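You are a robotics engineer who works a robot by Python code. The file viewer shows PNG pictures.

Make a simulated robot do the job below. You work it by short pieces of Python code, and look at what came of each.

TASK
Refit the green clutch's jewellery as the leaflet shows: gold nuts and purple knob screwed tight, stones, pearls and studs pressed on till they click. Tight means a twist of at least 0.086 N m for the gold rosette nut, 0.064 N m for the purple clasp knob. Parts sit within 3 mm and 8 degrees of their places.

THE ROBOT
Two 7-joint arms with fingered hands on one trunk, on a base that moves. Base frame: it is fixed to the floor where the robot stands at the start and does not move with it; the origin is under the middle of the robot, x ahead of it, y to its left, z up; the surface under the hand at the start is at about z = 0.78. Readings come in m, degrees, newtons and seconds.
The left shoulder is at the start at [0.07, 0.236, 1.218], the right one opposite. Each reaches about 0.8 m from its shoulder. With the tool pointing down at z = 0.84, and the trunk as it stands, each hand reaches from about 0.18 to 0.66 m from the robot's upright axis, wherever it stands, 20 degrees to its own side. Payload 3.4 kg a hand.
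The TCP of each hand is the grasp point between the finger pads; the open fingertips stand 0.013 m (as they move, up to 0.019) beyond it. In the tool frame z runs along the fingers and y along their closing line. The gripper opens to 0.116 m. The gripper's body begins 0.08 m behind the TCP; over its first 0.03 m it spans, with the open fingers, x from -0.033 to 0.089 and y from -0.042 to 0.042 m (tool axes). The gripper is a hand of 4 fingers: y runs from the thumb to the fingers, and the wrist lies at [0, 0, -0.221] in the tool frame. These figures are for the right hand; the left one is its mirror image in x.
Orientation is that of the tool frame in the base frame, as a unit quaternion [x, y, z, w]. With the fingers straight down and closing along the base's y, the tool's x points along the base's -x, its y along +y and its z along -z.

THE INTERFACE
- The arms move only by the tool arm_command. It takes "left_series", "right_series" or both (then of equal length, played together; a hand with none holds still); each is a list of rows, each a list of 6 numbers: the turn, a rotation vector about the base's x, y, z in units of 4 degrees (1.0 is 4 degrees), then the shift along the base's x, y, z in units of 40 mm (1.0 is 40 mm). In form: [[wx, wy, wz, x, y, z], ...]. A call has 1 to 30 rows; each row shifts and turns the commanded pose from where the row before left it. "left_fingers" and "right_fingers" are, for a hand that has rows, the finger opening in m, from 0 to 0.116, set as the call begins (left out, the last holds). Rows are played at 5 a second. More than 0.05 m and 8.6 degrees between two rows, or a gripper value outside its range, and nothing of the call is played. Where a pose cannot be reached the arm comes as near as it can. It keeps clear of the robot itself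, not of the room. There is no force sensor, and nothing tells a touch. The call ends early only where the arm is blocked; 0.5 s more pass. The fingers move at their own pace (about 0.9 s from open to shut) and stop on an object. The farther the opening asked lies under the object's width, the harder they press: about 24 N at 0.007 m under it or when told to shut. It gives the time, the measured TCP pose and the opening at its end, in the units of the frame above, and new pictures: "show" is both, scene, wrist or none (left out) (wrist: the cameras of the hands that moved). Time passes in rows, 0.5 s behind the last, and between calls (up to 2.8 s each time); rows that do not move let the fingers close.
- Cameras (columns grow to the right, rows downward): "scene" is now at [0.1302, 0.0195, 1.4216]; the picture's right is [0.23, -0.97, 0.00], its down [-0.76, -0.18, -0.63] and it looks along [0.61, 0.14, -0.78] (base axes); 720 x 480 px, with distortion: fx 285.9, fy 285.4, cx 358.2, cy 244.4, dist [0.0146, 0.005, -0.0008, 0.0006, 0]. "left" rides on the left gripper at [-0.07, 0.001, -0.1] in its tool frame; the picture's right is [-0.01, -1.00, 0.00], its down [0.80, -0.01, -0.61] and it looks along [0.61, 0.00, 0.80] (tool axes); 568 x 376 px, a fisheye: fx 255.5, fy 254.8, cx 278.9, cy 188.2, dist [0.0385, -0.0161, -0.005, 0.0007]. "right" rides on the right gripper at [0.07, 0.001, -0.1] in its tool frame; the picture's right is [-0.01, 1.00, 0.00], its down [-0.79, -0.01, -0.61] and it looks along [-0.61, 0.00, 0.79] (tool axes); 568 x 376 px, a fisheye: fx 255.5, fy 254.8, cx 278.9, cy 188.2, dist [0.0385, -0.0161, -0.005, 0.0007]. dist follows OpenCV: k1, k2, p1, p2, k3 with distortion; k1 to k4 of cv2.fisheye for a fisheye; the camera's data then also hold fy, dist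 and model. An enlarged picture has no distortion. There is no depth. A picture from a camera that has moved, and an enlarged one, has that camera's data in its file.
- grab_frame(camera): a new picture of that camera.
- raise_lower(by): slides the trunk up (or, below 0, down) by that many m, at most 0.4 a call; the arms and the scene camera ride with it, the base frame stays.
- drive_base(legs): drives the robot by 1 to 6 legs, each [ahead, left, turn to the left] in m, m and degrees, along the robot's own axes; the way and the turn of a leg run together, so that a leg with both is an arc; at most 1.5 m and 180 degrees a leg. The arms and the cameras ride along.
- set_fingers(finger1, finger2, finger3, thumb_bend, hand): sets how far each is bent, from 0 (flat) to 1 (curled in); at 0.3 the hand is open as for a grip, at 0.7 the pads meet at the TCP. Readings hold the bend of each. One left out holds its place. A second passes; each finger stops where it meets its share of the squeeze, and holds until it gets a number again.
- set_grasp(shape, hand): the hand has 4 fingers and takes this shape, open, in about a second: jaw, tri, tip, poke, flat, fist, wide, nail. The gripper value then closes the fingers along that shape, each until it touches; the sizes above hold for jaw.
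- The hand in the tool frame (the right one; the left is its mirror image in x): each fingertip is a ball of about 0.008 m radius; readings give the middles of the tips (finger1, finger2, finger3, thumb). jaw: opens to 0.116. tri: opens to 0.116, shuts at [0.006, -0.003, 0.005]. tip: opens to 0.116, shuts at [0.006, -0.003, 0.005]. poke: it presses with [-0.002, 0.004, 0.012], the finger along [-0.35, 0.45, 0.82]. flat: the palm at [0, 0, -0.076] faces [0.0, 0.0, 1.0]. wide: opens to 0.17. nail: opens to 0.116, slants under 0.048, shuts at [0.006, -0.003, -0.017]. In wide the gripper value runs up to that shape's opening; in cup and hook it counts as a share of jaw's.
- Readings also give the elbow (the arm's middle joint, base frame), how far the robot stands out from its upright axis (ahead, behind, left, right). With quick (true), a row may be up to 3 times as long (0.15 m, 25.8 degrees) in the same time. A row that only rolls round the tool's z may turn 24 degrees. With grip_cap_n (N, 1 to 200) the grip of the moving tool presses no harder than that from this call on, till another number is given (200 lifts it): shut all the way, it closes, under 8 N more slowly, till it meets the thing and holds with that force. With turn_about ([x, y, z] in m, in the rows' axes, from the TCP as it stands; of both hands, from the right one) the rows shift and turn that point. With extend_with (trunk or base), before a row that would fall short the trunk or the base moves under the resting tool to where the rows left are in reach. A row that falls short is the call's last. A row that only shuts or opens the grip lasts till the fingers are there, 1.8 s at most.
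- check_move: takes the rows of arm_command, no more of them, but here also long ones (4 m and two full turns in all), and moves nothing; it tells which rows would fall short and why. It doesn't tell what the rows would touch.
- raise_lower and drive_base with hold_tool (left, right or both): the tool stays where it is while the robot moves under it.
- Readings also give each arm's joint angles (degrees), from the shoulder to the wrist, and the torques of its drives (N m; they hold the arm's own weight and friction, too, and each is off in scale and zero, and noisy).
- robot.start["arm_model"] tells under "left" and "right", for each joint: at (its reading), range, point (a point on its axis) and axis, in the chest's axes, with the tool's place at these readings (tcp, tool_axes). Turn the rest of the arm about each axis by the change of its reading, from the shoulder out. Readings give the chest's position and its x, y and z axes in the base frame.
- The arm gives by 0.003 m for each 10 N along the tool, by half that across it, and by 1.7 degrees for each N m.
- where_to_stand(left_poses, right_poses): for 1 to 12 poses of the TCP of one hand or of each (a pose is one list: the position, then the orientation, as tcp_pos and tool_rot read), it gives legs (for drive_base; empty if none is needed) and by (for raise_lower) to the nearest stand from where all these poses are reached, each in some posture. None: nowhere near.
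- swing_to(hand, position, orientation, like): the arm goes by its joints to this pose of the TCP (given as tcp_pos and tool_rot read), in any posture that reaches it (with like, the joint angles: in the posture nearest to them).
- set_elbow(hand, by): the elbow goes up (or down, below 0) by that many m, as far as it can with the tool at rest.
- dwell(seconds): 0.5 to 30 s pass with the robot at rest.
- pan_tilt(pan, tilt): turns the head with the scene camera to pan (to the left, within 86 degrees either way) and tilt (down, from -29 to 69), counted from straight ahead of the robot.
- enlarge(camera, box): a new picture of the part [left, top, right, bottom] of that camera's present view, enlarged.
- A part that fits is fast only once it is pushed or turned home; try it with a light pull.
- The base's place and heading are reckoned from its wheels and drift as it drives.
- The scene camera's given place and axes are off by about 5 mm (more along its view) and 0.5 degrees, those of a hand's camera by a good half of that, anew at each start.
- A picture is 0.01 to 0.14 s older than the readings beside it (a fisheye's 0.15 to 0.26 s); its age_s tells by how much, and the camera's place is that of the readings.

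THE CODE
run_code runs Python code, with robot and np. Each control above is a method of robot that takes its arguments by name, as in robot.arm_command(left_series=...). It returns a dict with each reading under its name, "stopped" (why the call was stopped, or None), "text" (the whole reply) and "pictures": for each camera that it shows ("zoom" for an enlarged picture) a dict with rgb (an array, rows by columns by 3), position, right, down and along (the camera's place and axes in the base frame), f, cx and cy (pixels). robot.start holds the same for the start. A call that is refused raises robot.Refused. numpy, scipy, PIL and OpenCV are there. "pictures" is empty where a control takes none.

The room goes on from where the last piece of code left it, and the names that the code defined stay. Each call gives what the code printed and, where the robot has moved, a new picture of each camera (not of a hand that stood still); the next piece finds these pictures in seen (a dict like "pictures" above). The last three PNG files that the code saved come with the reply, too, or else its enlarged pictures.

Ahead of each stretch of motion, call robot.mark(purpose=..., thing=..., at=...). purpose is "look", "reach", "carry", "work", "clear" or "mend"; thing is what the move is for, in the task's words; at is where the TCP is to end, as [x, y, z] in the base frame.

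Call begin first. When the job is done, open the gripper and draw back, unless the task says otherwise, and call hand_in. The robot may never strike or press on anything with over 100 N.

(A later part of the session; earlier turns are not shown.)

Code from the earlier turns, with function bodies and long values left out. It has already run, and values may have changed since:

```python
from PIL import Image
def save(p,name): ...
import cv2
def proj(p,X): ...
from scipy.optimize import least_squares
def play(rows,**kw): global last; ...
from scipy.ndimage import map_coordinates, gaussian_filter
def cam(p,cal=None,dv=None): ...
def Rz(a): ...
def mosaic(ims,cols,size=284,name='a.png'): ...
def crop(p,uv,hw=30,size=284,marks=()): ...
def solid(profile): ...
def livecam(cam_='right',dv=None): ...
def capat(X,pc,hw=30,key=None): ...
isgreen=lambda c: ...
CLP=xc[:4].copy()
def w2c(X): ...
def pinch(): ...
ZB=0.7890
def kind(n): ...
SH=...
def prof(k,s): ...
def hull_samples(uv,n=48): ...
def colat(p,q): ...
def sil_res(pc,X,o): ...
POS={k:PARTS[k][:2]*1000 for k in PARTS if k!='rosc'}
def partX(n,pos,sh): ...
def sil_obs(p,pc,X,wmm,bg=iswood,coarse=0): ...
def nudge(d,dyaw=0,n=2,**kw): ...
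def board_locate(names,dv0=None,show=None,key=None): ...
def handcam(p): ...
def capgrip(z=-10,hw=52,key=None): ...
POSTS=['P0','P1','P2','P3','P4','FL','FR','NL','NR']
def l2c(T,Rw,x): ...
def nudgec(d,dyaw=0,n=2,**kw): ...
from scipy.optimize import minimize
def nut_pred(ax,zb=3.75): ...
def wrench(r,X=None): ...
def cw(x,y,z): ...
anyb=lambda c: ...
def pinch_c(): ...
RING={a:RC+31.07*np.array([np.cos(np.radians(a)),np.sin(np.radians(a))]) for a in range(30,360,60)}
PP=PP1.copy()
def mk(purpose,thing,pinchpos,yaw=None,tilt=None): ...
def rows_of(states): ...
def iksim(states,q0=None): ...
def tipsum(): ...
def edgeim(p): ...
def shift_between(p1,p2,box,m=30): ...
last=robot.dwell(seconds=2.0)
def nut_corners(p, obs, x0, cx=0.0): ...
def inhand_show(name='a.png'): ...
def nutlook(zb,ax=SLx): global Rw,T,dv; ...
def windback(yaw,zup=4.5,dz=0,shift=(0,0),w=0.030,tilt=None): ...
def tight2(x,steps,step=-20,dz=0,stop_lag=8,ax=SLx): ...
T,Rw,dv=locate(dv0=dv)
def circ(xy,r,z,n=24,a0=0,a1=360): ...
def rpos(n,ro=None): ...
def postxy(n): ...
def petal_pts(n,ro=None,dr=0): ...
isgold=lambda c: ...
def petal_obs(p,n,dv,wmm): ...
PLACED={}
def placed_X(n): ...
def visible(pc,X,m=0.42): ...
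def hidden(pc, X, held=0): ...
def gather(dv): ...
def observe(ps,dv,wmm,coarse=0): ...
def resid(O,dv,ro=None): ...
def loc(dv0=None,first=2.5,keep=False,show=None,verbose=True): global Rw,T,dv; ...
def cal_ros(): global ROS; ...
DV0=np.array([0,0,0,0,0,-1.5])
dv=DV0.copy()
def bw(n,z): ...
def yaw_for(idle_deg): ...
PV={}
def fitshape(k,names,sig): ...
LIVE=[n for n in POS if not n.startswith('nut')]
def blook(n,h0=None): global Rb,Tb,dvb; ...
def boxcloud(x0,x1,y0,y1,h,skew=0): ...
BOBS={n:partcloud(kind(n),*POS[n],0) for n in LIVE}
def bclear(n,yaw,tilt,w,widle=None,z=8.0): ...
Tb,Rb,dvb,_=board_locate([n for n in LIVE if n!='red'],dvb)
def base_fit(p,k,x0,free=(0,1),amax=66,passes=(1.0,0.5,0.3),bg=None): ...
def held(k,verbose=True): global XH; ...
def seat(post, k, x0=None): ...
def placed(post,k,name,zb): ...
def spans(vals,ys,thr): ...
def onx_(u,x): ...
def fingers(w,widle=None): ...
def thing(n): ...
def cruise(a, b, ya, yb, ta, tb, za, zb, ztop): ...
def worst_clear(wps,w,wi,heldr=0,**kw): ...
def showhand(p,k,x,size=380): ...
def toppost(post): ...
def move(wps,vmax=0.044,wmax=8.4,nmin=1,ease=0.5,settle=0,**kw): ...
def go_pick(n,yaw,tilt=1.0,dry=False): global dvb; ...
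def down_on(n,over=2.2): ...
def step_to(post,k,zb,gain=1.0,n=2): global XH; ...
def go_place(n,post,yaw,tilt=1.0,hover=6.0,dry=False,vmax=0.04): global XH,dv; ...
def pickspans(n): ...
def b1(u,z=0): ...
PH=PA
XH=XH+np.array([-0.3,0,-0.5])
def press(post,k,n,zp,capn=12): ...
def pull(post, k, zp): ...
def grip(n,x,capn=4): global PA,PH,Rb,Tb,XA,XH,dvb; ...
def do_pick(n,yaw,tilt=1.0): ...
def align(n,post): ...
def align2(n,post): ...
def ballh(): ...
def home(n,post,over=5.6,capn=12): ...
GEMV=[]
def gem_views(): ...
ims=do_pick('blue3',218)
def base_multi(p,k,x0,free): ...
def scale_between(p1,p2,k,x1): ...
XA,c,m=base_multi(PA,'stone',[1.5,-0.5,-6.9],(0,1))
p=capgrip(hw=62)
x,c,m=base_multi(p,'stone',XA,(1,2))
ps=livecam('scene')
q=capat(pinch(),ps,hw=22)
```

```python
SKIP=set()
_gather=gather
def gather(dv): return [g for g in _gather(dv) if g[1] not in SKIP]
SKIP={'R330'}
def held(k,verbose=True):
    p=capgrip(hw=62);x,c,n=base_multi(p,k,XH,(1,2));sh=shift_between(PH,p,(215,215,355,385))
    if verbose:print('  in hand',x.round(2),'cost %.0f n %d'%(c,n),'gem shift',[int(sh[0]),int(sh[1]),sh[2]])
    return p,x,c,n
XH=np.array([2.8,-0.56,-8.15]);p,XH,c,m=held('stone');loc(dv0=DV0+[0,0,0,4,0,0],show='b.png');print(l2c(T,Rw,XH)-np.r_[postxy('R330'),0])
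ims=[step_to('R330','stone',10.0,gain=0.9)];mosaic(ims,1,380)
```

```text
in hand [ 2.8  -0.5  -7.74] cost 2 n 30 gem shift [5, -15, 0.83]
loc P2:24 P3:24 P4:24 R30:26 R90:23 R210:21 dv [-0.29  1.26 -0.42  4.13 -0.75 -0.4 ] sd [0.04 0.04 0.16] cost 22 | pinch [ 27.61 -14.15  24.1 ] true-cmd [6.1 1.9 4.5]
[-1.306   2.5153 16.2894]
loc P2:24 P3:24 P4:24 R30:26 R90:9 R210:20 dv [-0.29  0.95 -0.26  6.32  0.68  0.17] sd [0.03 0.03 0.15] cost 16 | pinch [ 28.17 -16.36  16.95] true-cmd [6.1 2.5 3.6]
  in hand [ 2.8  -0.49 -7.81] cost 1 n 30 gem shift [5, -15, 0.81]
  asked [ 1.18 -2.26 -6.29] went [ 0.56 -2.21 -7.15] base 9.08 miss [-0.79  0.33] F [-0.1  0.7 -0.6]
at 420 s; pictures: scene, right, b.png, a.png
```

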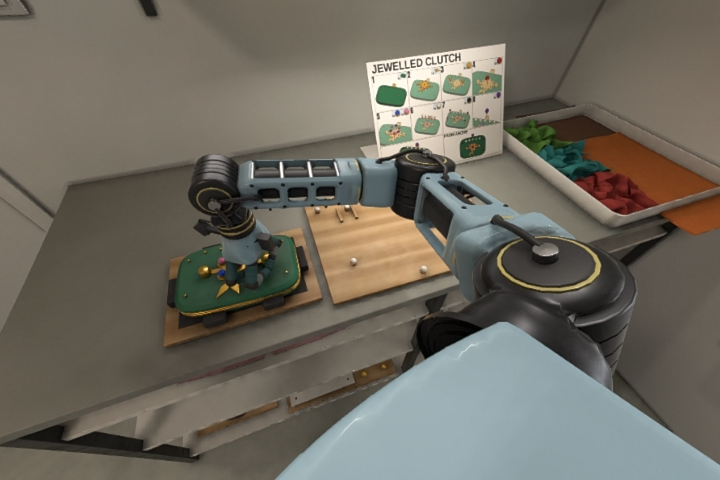

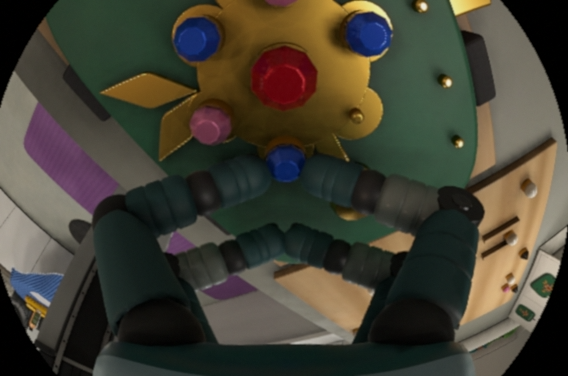

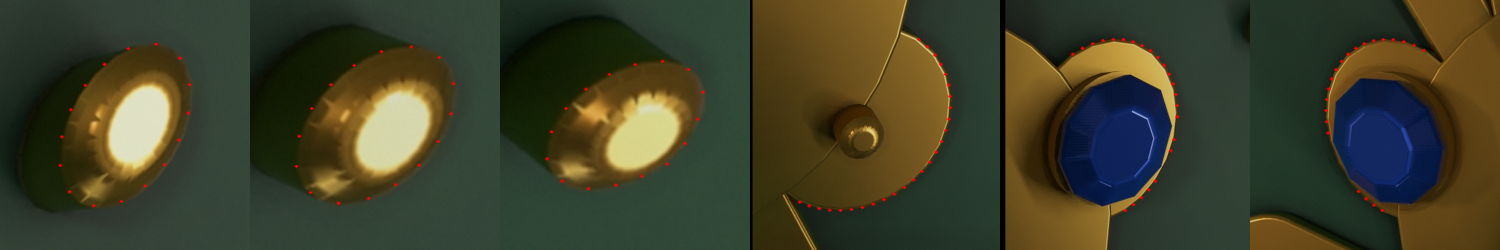

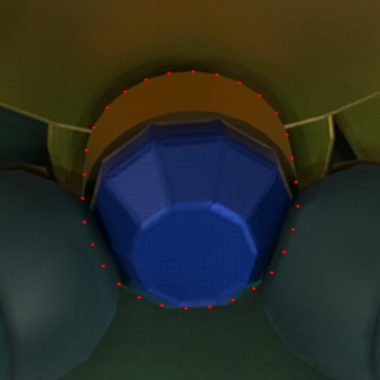

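```python
ims=align2('blue3','R330');mosaic(ims,len(ims),380);tipsum()
```

```text
loc P2:24 P3:24 P4:24 R30:26 R90:8 R210:20 dv [-0.16  0.99 -0.27  6.27 -0.5  -0.88] sd [0.03 0.03 0.15] cost 15 | pinch [ 28.74 -16.91  15.12] true-cmd [5.9 2.7 3.3]
  in hand [ 2.8  -0.53 -8.01] cost 2 n 30 gem shift [5, -15, 0.81]
  asked [ 0.79 -0.33 -1.48] went [ 0.57 -0.55 -1.83] base 7.06 miss [-0.19 -0.19] F [-0.1  0.4 -0.7]
  t 420.9 op 6.5 gap1 8.9 (mid 0.5) z1 -17.5 -18.3 | gap2 -3.4 z2 -18.0 -17.8
at 421 s; pictures: scene, a.png
```

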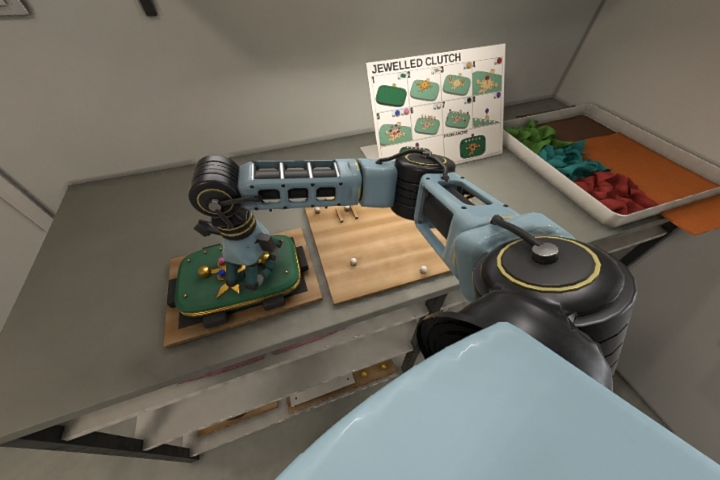

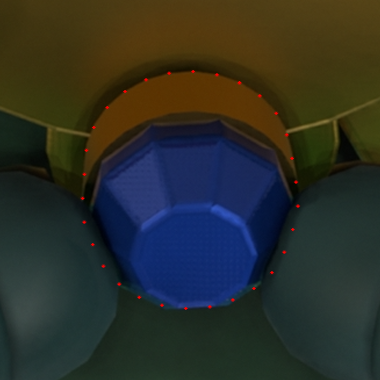

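```python
mk('work','blue stone',cw(*postxy('R330'),11))
nudge([0,0,-2.0],n=1)
d=np.r_[postxy('R330'),12.4]-pinch_c()+[0,0,2.0];print(d)
nudgec(d,n=2,settle=1,right_fingers=0.017);loc(first=1.5);h,i0=seat('R330','stone');tipsum()
XH=nut_pred(postxy('R330'),h);print(XH);Image.fromarray(i0).save('a.png')
```

```text
[-1.8496  1.9374 -0.7221]
loc P2:24 P3:24 P4:24 R30:22 R90:9 R210:17 dv [-0.06  1.05 -0.27  4.93 -0.83 -1.23] sd [0.03 0.03 0.16] cost 15 | pinch [ 27.07 -15.36  11.69] true-cmd [5.5 2.5 2.6]
  seat: base height 4.21 side miss -0.09 cost 12 n 30
  t 422.5 op 15.2 gap1 18.6 (mid 0.9) z1 -18.4 -17.6 | gap2 8.8 z2 -18.1 -18.1
[ 0.4877 -0.321  -7.4665]
at 423 s; pictures: scene, right, a.png
```

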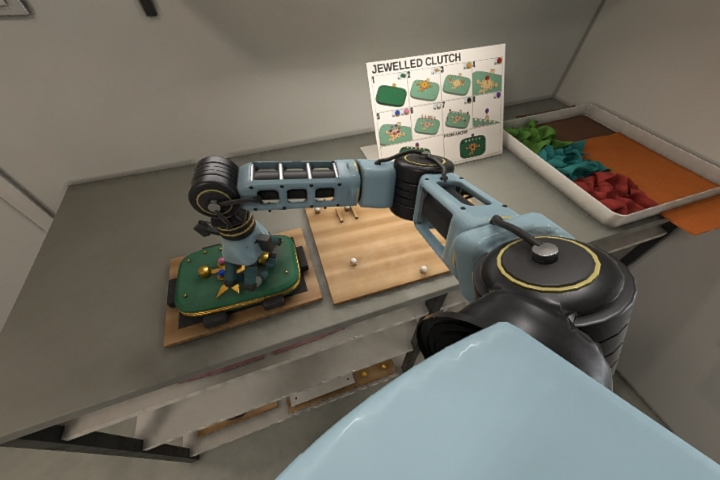

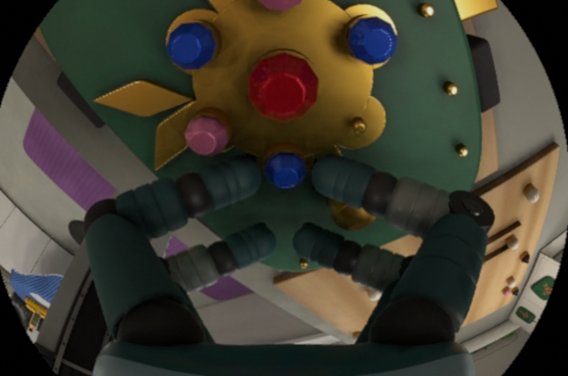

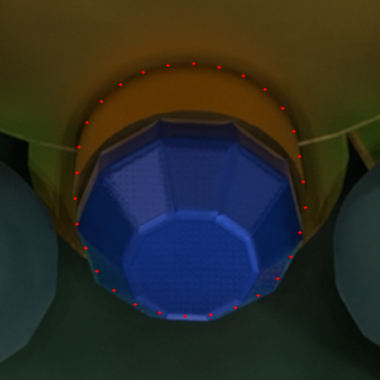

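```python
pre=(capgrip(hw=62),dv.copy())
play([[0]*6]*2,right_fingers=0.0,grip_cap_n=6);tipsum()
XH[2]=-7.6
ims=home('blue3','R330',over=5.0);post_=(capgrip(hw=62),dv.copy());gem_views()
out=[]
for p,d in(pre,post_):
    q=cam(p,None,d);uv=proj(q,placed_X('R330'));out.append(crop(p,(uv.min(0)+uv.max(0))/2,140,500,marks=hull_samples(uv,30)[0]))
mosaic(out,2,500,'b.png')
```

```text
t 423.8 op 7.0 gap1 10.9 (mid 0.8) z1 -17.5 -16.6 | gap2 -4.0 z2 -18.9 -19.2
  t 424.9 op 6.9 gap1 8.2 (mid 0.2) z1 -18.2 -18.8 | gap2 -4.7 z2 -18.9 -19.0
  F [ 1.8  1.4 -9.1]
loc P2:24 P3:24 P4:24 NR:16 R30:23 R90:9 R210:19 dv [-0.07  0.74 -0.23  4.55 -0.14 -1.37] sd [0.02 0.03 0.06] cost 19 | pinch [ 27.6  -15.87  10.46] true-cmd [5.  2.  6.8]
  seat: base height 3.83 side miss -0.04 cost 11 n 30
  tips above the base 8.3
  t 425.7 op 7.4 gap1 8.2 (mid 0.2) z1 -18.2 -18.8 | gap2 -3.5 z2 -18.8 -19.5
  t 427.9 op 4.7 gap1 6.3 (mid 0.3) z1 -18.3 -18.0 | gap2 -3.4 z2 -17.8 -17.7
loc P2:24 P3:24 P4:24 R30:26 R90:10 R210:20 dv [-0.17  0.99 -0.26  4.38  0.02 -0.06] sd [0.03 0.03 0.16] cost 15 | pinch [ 27.5  -15.32  17.37] true-cmd [5.6 2.1 2.4]
  seat: base height 4.38 side miss -0.11 cost 11 n 30
at 428 s; pictures: scene, right, a.png, b.png
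```

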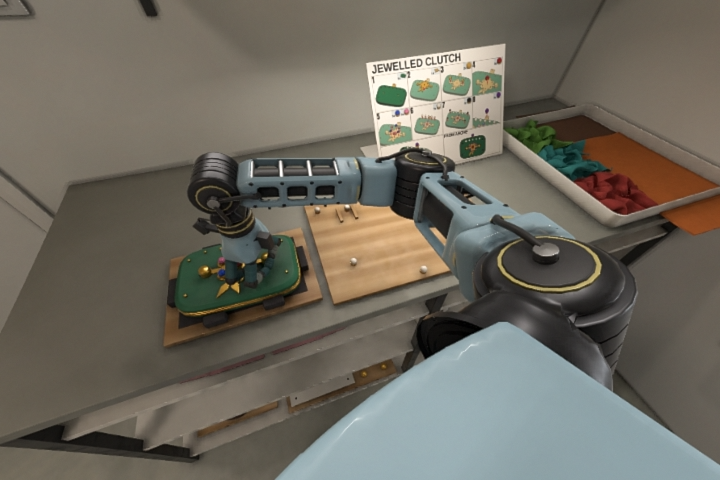

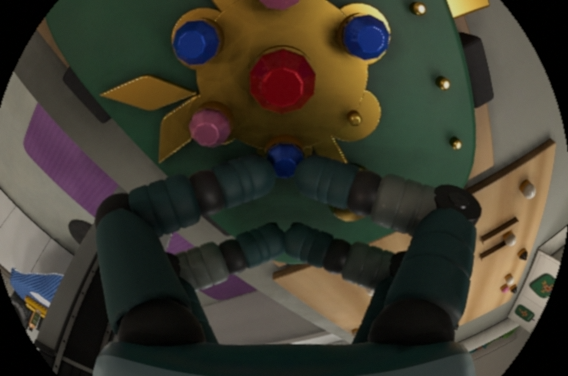

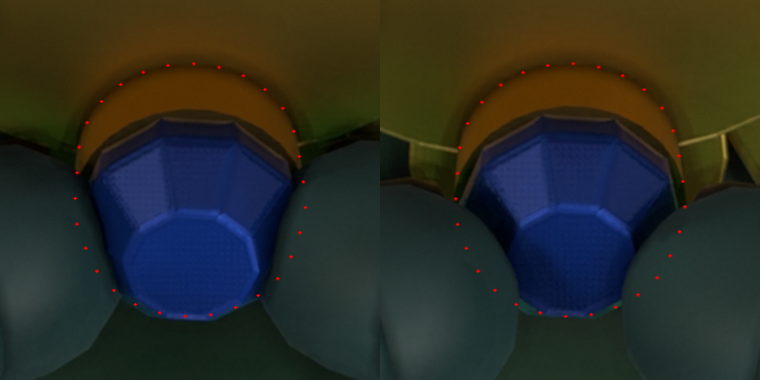

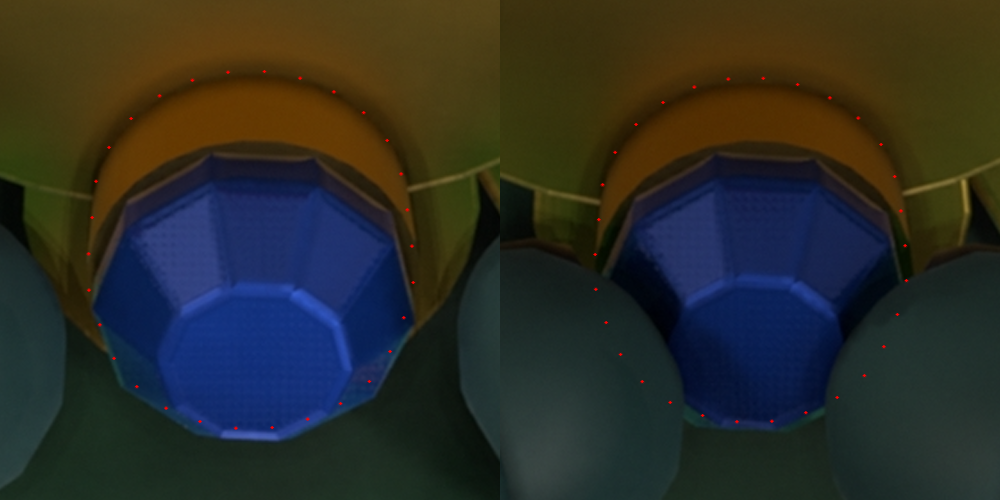

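```python
def gem_wire(k,ph,n=6):
    r_t=SH[k][4]/0.975;r_g=SH[k][2]/0.975;ht=SH[k][5];hg=SH[k][3];a=np.radians(ph+36*np.arange(11));U=np.c_[np.cos(a),np.sin(a)];t=np.linspace(0,1,n,endpoint=False)[:,None]
    ring=lambda r,h:np.concatenate([np.c_[(U[i]+t*(U[i+1]-U[i]))*r,h+0*t] for i in range(10)])
    return ring(r_t,ht),ring(r_g,hg),np.concatenate([np.c_[U[i]*(r_t+t*(r_g-r_t)),ht+t*(hg-ht)] for i in range(10)])
def gem_ray(p,pc,k,Xb,Rm,rng=1.6):
    # 2-d place of the gem's facet pattern; returns the shift (mm, in the plane) that fits
    g=np.log(p['rgb'].astype(float)+15);kk=p['f']/np.linalg.norm(Xb-pc['position'])*1e-3
    gm=np.sqrt(sum(gaussian_filter(g[...,c],max(1.0,0.1*kk),order=o)**2 for c in range(3) for o in((0,1),(1,0))));gm=gaussian_filter(np.minimum(gm,np.percentile(gm,93)),0.14*kk)
    def pts(x):
        tb,gd,cr=gem_wire(k,x[2]);return proj(pc,Xb+(np.r_[tb,tb,gd[::2],cr]+[x[0],x[1],0])*1e-3@Rm.T)
    sc=lambda x:-map_coordinates(gm,pts(x).T[::-1],order=1).mean()
    c=sorted([(sc(x),x) for x in[(a,b,f) for a in np.arange(-rng,rng+.01,.4) for b in np.arange(-rng,rng+.01,.4) for f in range(0,36,9)]])[:3]
    s=min([minimize(sc,np.array(x),method='Nelder-Mead',options=dict(initial_simplex=np.array(x)+np.r_[np.zeros((1,3)),np.diag([.2,.2,3])],xatol=.01,fatol=1e-6)) for _,x in c],key=lambda s:s.fun)
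    return s.x,pts(s.x)
RES={};ims=[]
for n,p,d in GEMV:
    k=PLACED[n][0];pc=cam(p,None,d);Xb=cw(*postxy(n),3.8);x,uv=gem_ray(p,pc,k,Xb,Rz(CLP[3]));v=w2c(pc['position'])[0]-np.r_[postxy(n),15];v=v[:2]/v[2]
    RES.setdefault(n,[]).append((x,v));ims.append(crop(p,uv.mean(0),np.ptp(uv,axis=0).max()*.8,250,marks=uv[::3]))
for n,L in RES.items():
    A=np.concatenate([np.c_[np.eye(2),-v] for x,v in L]+[np.c_[np.eye(2)*0.5,[0,0]]]);b=np.r_[np.concatenate([x[:2] for x,v in L]),0,0];sol=np.linalg.lstsq(A,b,rcond=None)[0]
    print(n,'dx dy dz',sol.round(2),[(x[:2].round(2).tolist(),v.round(2).tolist()) for x,v in L])
for n in['blue2','pink1','blue3','blue1','red']:
    p=PV[n];pc=cam(p,None,np.array([0.01,-0.54,0.24,0.65,-0.26,-1.57]));xy=POS[n].copy();k=kind(n)
    o=sil_obs(p,pc,partX(n,xy,SH[k]),0.8);Xc=lambda xy:np.r_[xy*1e-3,ZB]+solid([(SH[k][0],0),(SH[k][0],0.1)]);up=(proj(pc,Xc(xy))@o['nn'].T).max(0)>(proj(pc,partX(n,xy,SH[k]))@o['nn'].T).max(0)-0.2;o['w']=o['w']*up
    xy=least_squares(lambda z:sil_res(pc,Xc(z),o),xy,loss='soft_l1').x;Xb=np.r_[xy*1e-3,ZB];x,uv=gem_ray(p,pc,k,Xb,np.eye(3));v=(pc['position']-Xb)*1000-[0,0,11];v=v[:2]/v[2]
    print('board',n,x.round(2),'dz %.2f'%(-(x[:2]@v)/(v@v)),'|v| %.2f'%np.linalg.norm(v));ims.append(crop(p,uv.mean(0),np.ptp(uv,axis=0).max()*.8,250,marks=uv[::3]))
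mosaic(ims,6,250)
```

```text
C dx dy dz [-0.09  0.3   2.09] [([-0.08, -0.36], [-0.01, 0.27]), ([0.41, 0.07], [-0.23, 0.16]), ([0.4, 0.07], [-0.25, 0.15])]
R150 dx dy dz [ 0.03 -0.15  0.95] [([-0.26, -0.26], [0.32, 0.07])]
R210 dx dy dz [0.25 0.13 1.03] [([-0.12, -0.39], [0.32, 0.46]), ([0.3, -0.2], [0.08, 0.34]), ([0.13, -0.17], [0.09, 0.35])]
R90 dx dy dz [ 0.04 -0.04  0.  ] [([0.06, -0.05], [-0.23, -0.2]), ([0.04, -0.04], [-0.25, -0.24])]
R270 dx dy dz [0.25 0.12 1.02] [([0.51, -0.38], [-0.23, 0.52]), ([0.54, -0.44], [-0.24, 0.54])]
board blue2 [ 0.42  0.04 11.69] dz -0.12 |v| 1.43
board pink1 [-0.04  0.17 19.46] dz 0.07 |v| 1.72
board blue3 [-0.35  0.51 26.93] dz 0.42 |v| 1.36
board blue1 [ 0.12  0.07 10.59] dz 0.08 |v| 1.44
board red [-0.43  0.45  2.33] dz 0.30 |v| 0.61
at 428 s; pictures: a.png
```

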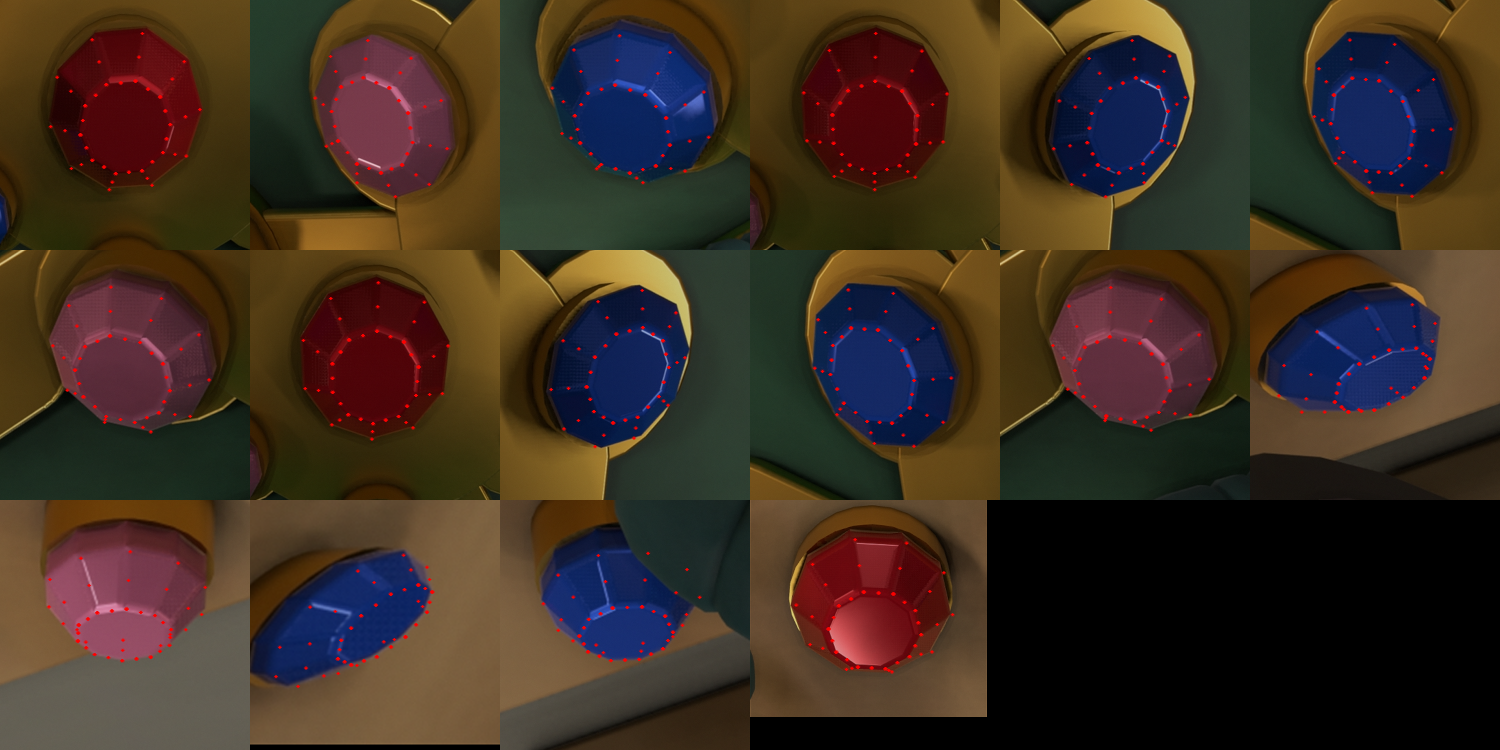

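```python
SKIP=set()
def grip(n,x,capn=4):
    global Tb,Rb,dvb,XA,PA,XH,PH
    k=kind(n);play([[0]*6]*6,right_fingers=0.0,grip_cap_n=capn);tipsum();h=7.15
    try:
        oth=[m for m in LIVE if m!=n];Tb,Rb,dvb,ps_=board_locate(oth,dvb);hm=((Tb+Rb@PP)[2]-ZB)*1000;w={0:0,1:0.2,2:0.4}.get(len(ps_),0.7);h=w*hm+(1-w)*7.15
    except Exception as e: print('no landmarks')
    PA=capgrip(hw=62);XA,c,m=base_multi(PA,k,[x[0],-0.4,-h],(0,1));print('  on board',XA.round(2),'cost %.0f'%c,m)
    XH=XA+[0,0,-0.8];PH=PA;return h,c
print([(y,bclear('pink2',y,1,24)[0],bclear('pink2',y,1,10,-3)[0]) for y in(200,205,235,240,245,250)])
go_pick('pink2',243,dry=True);print(iksim([np.r_[bw('pink2',8),243,1,0]]).round(1))
print(robot.check_move(right_series=[[float(v) for v in r] for r in rows_of([np.r_[bw('pink2',30),243,1,0],np.r_[bw('pink2',8),243,1,0]])])['text'])
```

```text
[(200, 2.4, 3.6), (205, 2.5, 3.6), (235, 3.2, 4.6), (240, 5.9, 7.3), (245, 7.1, 9.3), (250, 3.9, 6.3)]
(15, [1.0, 10.0, 20.0, 24.0, 37.0, 44.0, 65.0, 69.0, 65.0, 65.0, 64.0, 51.0, 41.0, 37.0, 24.0, 9.0], 'ik 0.00', 'j7', array([ -64., -143.]))
[[  56.7   74.2  -65.7   55.5  -93.5   79.2 -142.6    0. ]]
every row is in reach
right fingertips at the last pose, as now bent (base frame): [[0.789, 0.0, 0.803], [0.768, -0.032, 0.803], [0.756, -0.026, 0.803], [0.769, 0.009, 0.802]]
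at 428 s; pictures: scene
```

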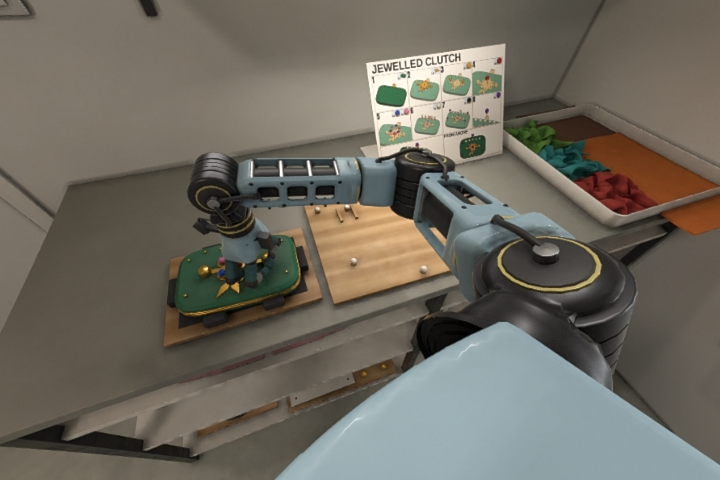

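```python
lf=[b1(u,-9) for u in[(304,46),(498,1),(277,1)]];print(np.round(lf))
a,b=lf[0],lf[1];u=(b-a)/np.linalg.norm(b-a)
BOBS['railleaf']=np.array([[*(a+u*s),z] for s in range(0,300,3) for z in range(-9,200,3)])
print(bclear('pink2',243,1,24))
OFB=np.array([-0.001,-.0028,-.0012])
ims=do_pick('pink2',243)
ps=livecam('scene');SC1=capat(cw(0,0,8),ps,hw=30);save(SC1,'b.png');print(SC1['rgb'].shape,SC1['f'])
```

```text
[[ 852.   63.]
 [ 863. -136.]
 [ 918.   69.]]
(7.4, 'black2')
(15, [1.0, 10.0, 20.0, 24.0, 37.0, 44.0, 66.0, 69.0, 65.0, 65.0, 59.0, 42.0, 30.0, 18.0, 11.0, 9.0], 'ik 0.00', 'j7', array([ -64., -143.]))
board ['pearl3', 'pink2', 'black3'] dv [-0.4   0.27  0.29  3.37  0.47 -1.06] height 22.9 +-0.2 pinch-cmd [2.9 2.8 2.1]
fit stone [ -0.55   1.78 -22.73  -0.    -0.03  -0.06] n 47 cost 11.4
  F [ 0.3 -0.1 -4.3]
  t 433.4 op 24.4 gap1 23.7 (mid 0.3) z1 -18.1 -17.9 | gap2 23.1 z2 -17.8 -16.4
board ['pearl3', 'pink2', 'black3', 'knob'] dv [-0.45  0.29  0.38  1.63  0.31 -2.37] height 7.1 +-0.2 pinch-cmd [2.1 4.4 3.2]
fit stone [-1.27 -1.71 -7.01  0.   -0.09 -0.04] n 47 cost 11.2
  t 435.0 op 9.0 gap1 10.4 (mid 0.5) z1 -18.6 -17.0 | gap2 -1.3 z2 -18.1 -19.6
board ['pearl3', 'black3', 'knob'] dv [-0.16  0.25  0.16  2.14  1.57 -2.62] height 7.3 +-0.3 pinch-cmd [2.  4.6 3.4]
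  on board [-1.4  -0.46 -7.23] cost 4 30
(482, 720, 3) 2295.8
at 435 s; pictures: scene, right, a.png, b.png
```

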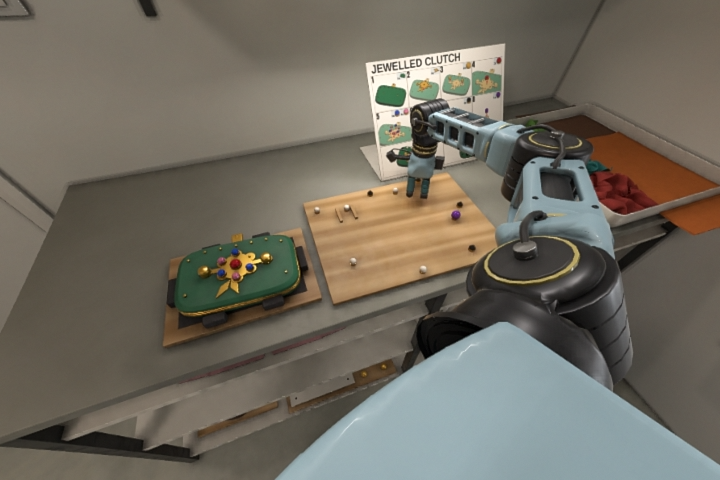

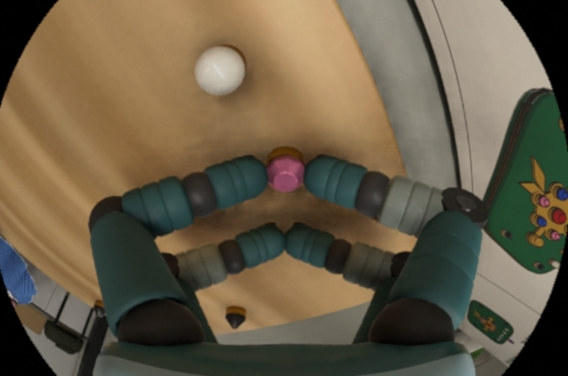

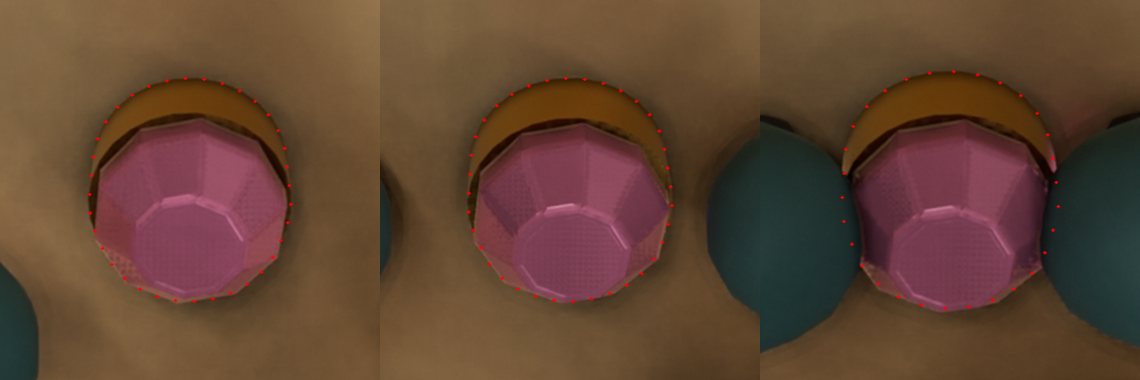

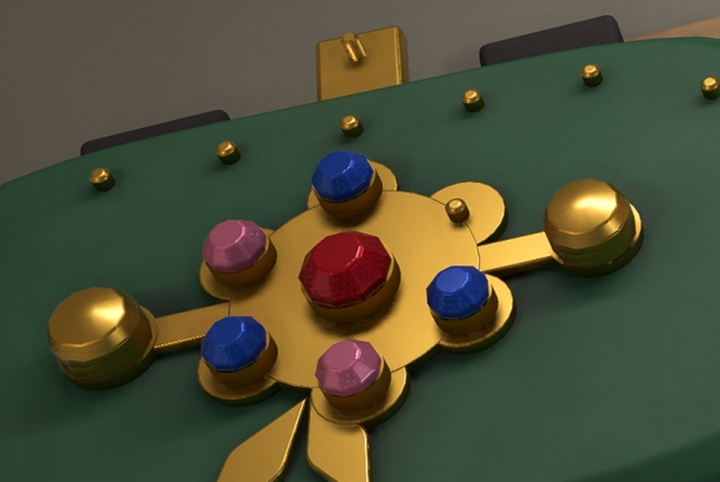

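```python
SDV=None
def scene_pose(init=None):
    global SDV
    ps=livecam('scene')
    if init is not None:
        Xs=np.array([cw(*postxy(n),4.3) for n in init]);us=np.array(list(init.values()));d0=np.array([-0.2,-0.38,0.4,0,-3,7])
        SDV=least_squares(lambda d:np.r_[(proj(cam(SC1,None,d),Xs)-us).ravel()/0.7,(d-d0)/np.array([.3,.3,.5,4,4,3.])],d0).x
    pc=cam(ps,None,SDV);L=[('post',n,capat(cw(*postxy(n),4),pc,hw=12)) for n in POSTS if n not in PLACED]+[('petal','R%d'%a,capat(cw(*rpos('R%d'%a),4),pc,hw=12)) for a in RING]
    d=SDV.copy()
    for w in(1.5,0.8,0.6):
        O=observe(L,d,w);s=least_squares(lambda x:np.r_[resid(O,x),(x-SDV)/np.array([.3,.3,.3,3,3,3.])],d);d=s.x
    print('scene',' '.join('%s:%d'%(o['n'],o['w'].sum()) for o in O),d.round(2),'cost %.0f'%s.cost);SDV=d;return cam(ps,None,d)
def scene_heights(pc,names=None,name='a.png'):
    ims=[];out={}
    for n in names or PLACED:
        k,zb=PLACED[n];p=capat(cw(*postxy(n),zb+7),pc,hw=12);q=cam(p,None,SDV);Xb=cw(*postxy(n),3.8 if n[0] in 'CR' else 0)
        if k in('stone','red'):
            x,uv=gem_ray(p,q,k,Xb,Rz(CLP[3]),rng=1.2);uv=uv[::3]
        else:
            S_=solid(prof(k,SH[k]));x=np.zeros(2);Xf=lambda x:Xb+S_+Rz(CLP[3])@np.r_[x,0]*1e-3
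            for w in(1.2,0.6,0.5):
                o=sil_obs(p,q,Xf(x),w,bg=isgreen if k!='knob' else anyb);x=least_squares(lambda y:sil_res(q,Xf(y),o),x,loss='soft_l1').x
            uv=hull_samples(proj(q,Xf(x)),30)[0]
        v=w2c(q['position'])[0]-np.r_[postxy(n),15];v=v[:2]/v[2];out[n]=-(x[:2]@v)/(v@v)
        print(n,'above seat %.2f'%out[n],'sideways %.2f'%((x[0]*v[1]-x[1]*v[0])/np.linalg.norm(v)));ims.append(crop(p,uv.mean(0),np.ptp(uv,axis=0).max()*.9,250,marks=uv))
    mosaic(ims,min(6,len(ims)),250,name);return out
pcs=scene_pose({'P0':(102,177),'P1':(228,150),'P2':(351,124),'P3':(472,98),'P4':(591,72),'FR':(711,85)});scene_heights(pcs)
```

```text
scene P0:24 P1:24 P2:24 P3:24 P4:24 FL:24 FR:24 NL:24 NR:24 R30:25 R90:14 R150:13 R210:20 R270:12 R330:22 [-0.08 -0.3  -0.09  1.37 -3.27  6.23] cost 28
C above seat 0.23 sideways 0.24
R90 above seat 0.52 sideways 0.02
R150 above seat 0.58 sideways -0.08
R210 above seat 0.50 sideways -0.08
R270 above seat 0.64 sideways -0.09
R330 above seat 0.72 sideways -0.42
at 435 s; pictures: a.png
```

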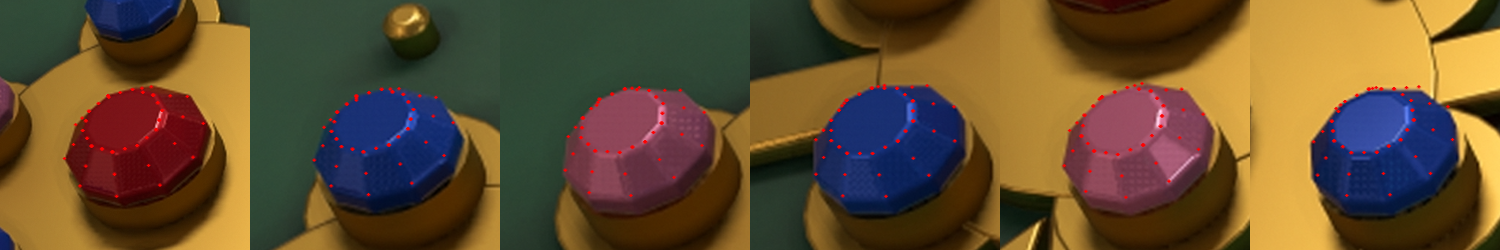

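```python
OFC=np.array([-.0045,-.0015,-.003]);SKIP={'R30'}
i0=go_place('pink2','R30',300,vmax=0.024);p=capgrip(hw=62);print(scale_between(PA,p,'stone',XA));mosaic([showhand(PA,'stone',XA),i0],2,380);gem_views()
```

```text
(25, [4.0, 12.0, 18.0, 18.0, 20.0, 24.0, 29.0, 36.0, 50.0, 59.0, 66.0, 61.0, 61.0, 64.0, 68.0, 71.0, 60.0, 44.0, 34.0, 29.0, 30.0, 21.0, 19.0, 19.0, 13.0, 0.0], 'ik 0.00', 'j7', array([-142., -132.]))
  t 441.4 op 8.3 gap1 10.3 (mid 0.5) z1 -17.5 -17.0 | gap2 -2.3 z2 -18.1 -18.4
loc P0:24 P1:24 P2:24 R90:13 R150:21 R270:8 R330:14 dv [-0.3   0.32 -0.22  3.44  0.67 -1.12] sd [0.05 0.03 0.11] cost 12 | pinch [25.13 14.29 22.61] true-cmd [3.8 2.3 2.6]
  in hand [-1.4  -0.26 -8.14] cost 4 n 30 gem shift [-1, -6, 0.77]
  base [26.29 15.17 14.48] miss [-0.63 -0.91]
[(0.759, 1.005, array([-6, -2])), (0.758, 0.995, array([-6, -2])), (0.758, 1.0, array([-6, -2]))]
at 441 s; pictures: scene, right, a.png
```

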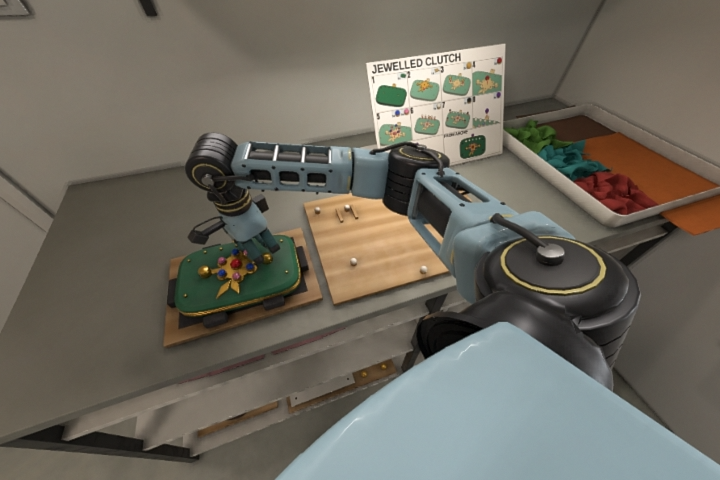

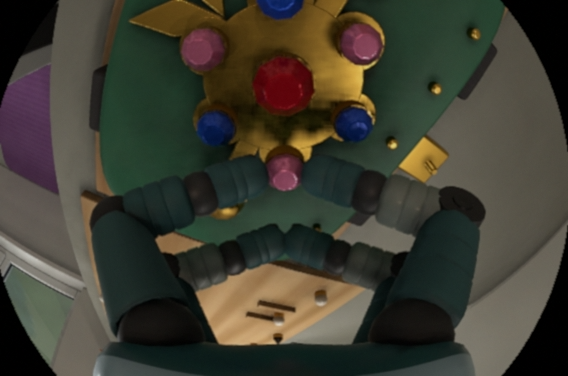

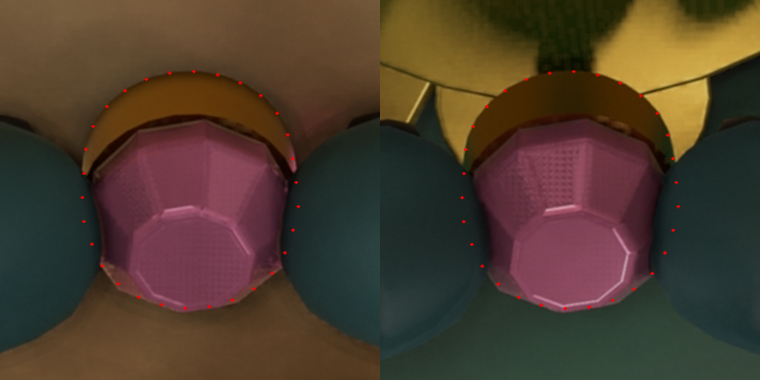

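```python
ims=[step_to('R30','stone',9.9,gain=0.8)];ims+=align2('pink2','R30')
def gemh(post,k='stone'):
    p=capgrip(hw=62);q=cam(p,None,dv);x,uv=gem_ray(p,q,k,cw(*postxy(post),3.8),Rz(CLP[3]),rng=2.0);v=w2c(q['position'])[0]-np.r_[postxy(post),15];v=v[:2]/v[2]
    print('  gem above seat %.2f sideways %.2f phase %.1f'%(-(x[:2]@v)/(v@v),(x[0]*v[1]-x[1]*v[0])/np.linalg.norm(v),x[2]));return crop(p,uv.mean(0),150,380,marks=uv[::3])
mk('work','pink stone',cw(*postxy('R30'),12))
ims.append(step_to('R30','stone',5.2));ims.append(gemh('R30'));seat('R30','stone');mosaic(ims[-3:],3,380)
```

```text
loc P0:24 P1:24 P2:24 R90:10 R150:19 R270:7 R330:13 dv [-0.26  0.39 -0.29  3.84 -0.89 -0.91] sd [0.05 0.02 0.11] cost 10 | pinch [26.55 16.   18.2 ] true-cmd [4.8 1.4 2.8]
  in hand [-1.4  -0.26 -8.34] cost 2 n 30 gem shift [-1, -6, 0.75]
  asked [ 0.5   0.73 -4.58] went [ 1.42  1.71 -4.41] base 9.86 miss [0.8  0.79] F [ 0.3  0.2 -0.4]
loc P0:24 P1:24 P2:24 R90:9 R150:20 R270:6 R330:12 dv [-0.27  0.45 -0.32  4.42 -2.03 -0.19] sd [0.05 0.02 0.11] cost 11 | pinch [25.44 15.27 16.44] true-cmd [4.8 1.7 3.3]
  in hand [-1.4  -0.28 -8.4 ] cost 3 n 30 gem shift [-1, -6, 0.75]
  asked [-0.8  -0.79 -2.26] went [-1.11 -0.73 -1.76] base 8.05 miss [-0.32  0.08] F [-0.2  0.1 -1.1]
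loc P0:24 P1:24 P2:24 FR:16 R90:9 R150:19 R330:11 dv [-0.34  0.52 -0.21  3.16 -0.74 -1.73] sd [0.04 0.03 0.08] cost 17 | pinch [25.31 15.36 14.21] true-cmd [5.  2.1 3.9]
  in hand [-1.4  -0.24 -8.16] cost 3 n 30 gem shift [-2, -6, 0.76]
  asked [ 0.32 -0.08 -2.85] went [-0.13  0.09 -2.23] base 6.06 miss [-0.42  0.13] F [-0.2 -0.1 -0.2]
  gem above seat 2.37 sideways 0.20 phase 18.6
  seat: base height 5.50 side miss -0.33 cost 4 n 30
at 444 s; pictures: scene, right, a.png
```

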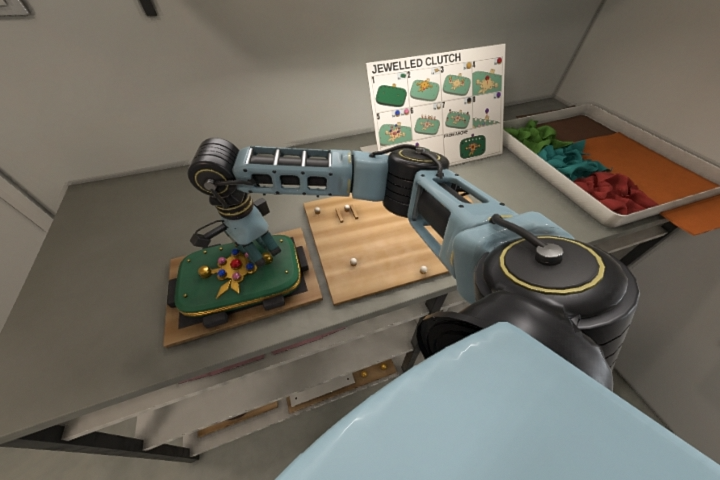

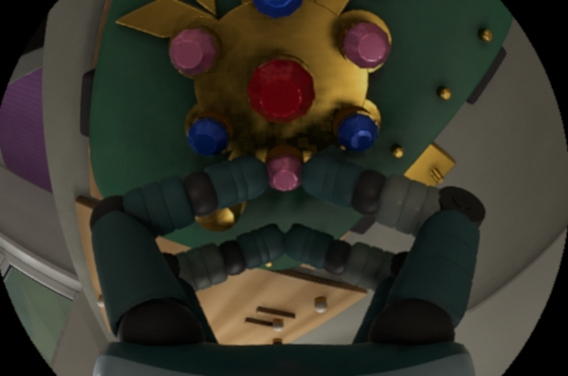

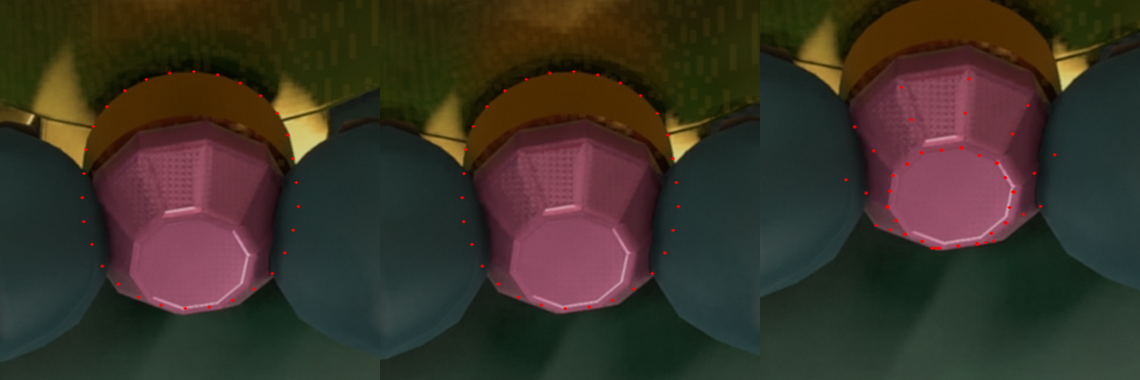

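```python
ims=[]
for i in range(2):
    nudge([0,0,-1.4],n=1,settle=1);loc(first=1.5);p,x,c,m=held('stone');print('  base',l2c(T,Rw,x).round(2),wrench(last)[:3].round(1));ims.append(gemh('R30'));h,im=seat('R30','stone');tipsum()
    if x[2]>XH[2]+0.5:break
mosaic(ims,2,380)
```

```text
loc P0:24 P1:24 P2:24 FR:15 R90:9 R150:18 R270:6 R330:11 dv [-0.48  0.27 -0.28  3.72  0.22 -1.1 ] sd [0.04 0.02 0.07] cost 18 | pinch [25.97 14.69 13.3 ] true-cmd [4.3 1.5 4.4]
  in hand [-1.4  -0.34 -8.25] cost 2 n 30 gem shift [-1, -7, 0.76]
  base [27.1  15.65  5.06] [-0.8  0.1 -1.5]
  gem above seat 1.41 sideways -0.68 phase 18.4
  seat: base height 4.99 side miss 0.47 cost 3 n 30
  t 444.0 op 8.3 gap1 10.3 (mid 0.5) z1 -17.5 -17.0 | gap2 -2.3 z2 -18.1 -18.4
loc P0:24 P1:24 P2:24 FR:23 R90:9 R150:15 R330:10 dv [-0.27  0.36 -0.2   4.14  0.37 -1.24] sd [0.03 0.03 0.07] cost 14 | pinch [25.98 14.56 11.7 ] true-cmd [4.2 1.5 4.2]
  in hand [-1.4  -0.38 -7.27] cost 3 n 29 gem shift [-1, 0, 0.77]
  base [27.08 15.53  4.43] [-1.2  0.1 -3.8]
  gem above seat 0.67 sideways -0.74 phase 18.6
  seat: base height 4.20 side miss 0.55 cost 4 n 29
  t 444.7 op 8.4 gap1 9.7 (mid 0.2) z1 -18.4 -17.0 | gap2 -2.3 z2 -18.1 -18.4
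at 445 s; pictures: scene, a.png
```

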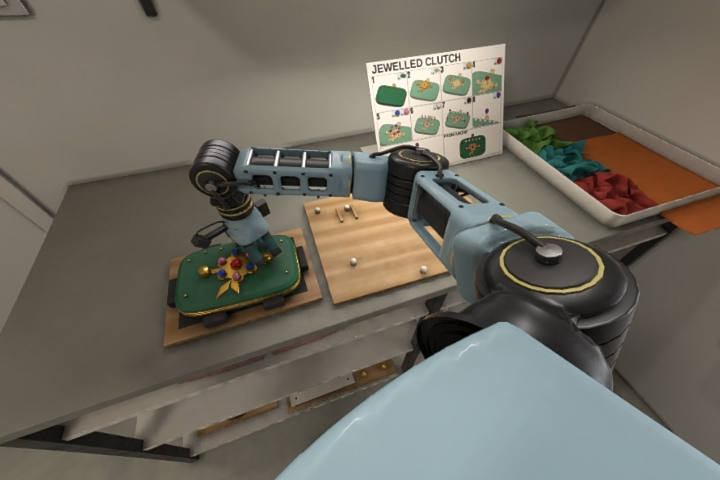

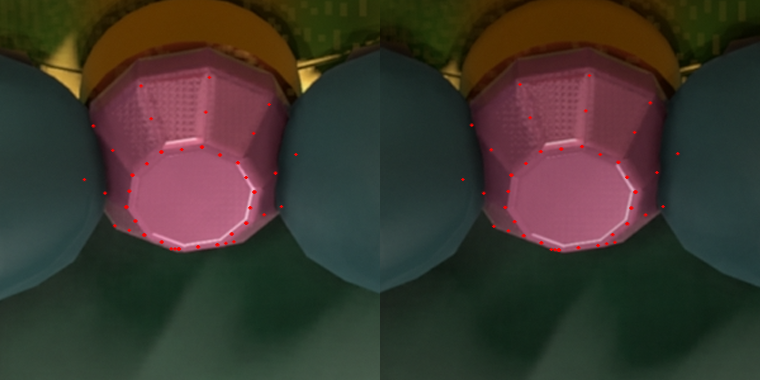

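```python
play([[0]*6]*1,right_fingers=0.0,grip_cap_n=3);nudge([0,0,5.0],n=3,settle=1);loc(first=1.5);p,x,c,m=held('stone');print('  base',l2c(T,Rw,x).round(2),wrench(last)[:3].round(1));i0=gemh('R30');h,im=seat('R30','stone');tipsum();mosaic([i0,im],2,380)
```

```text
loc P0:24 P1:24 P2:24 FR:16 R90:9 R150:18 R270:6 R330:12 dv [-0.5   0.26 -0.22  3.65 -1.36 -2.38] sd [0.04 0.02 0.06] cost 13 | pinch [26.05 15.22 15.21] true-cmd [4.9 1.4 2.7]
  in hand [ -1.4   -0.42 -11.82] cost 6 n 30 gem shift [-1, -27, 0.71]
  base [27.18 16.24  3.39] [-0.1 -0.5 -0.7]
  gem above seat 0.15 sideways -0.18 phase 18.7
  seat: base height 3.97 side miss 0.02 cost 6 n 30
  t 446.6 op 6.9 gap1 10.3 (mid 0.5) z1 -18.8 -17.0 | gap2 -3.8 z2 -17.4 -17.5
at 447 s; pictures: scene, right, a.png
```

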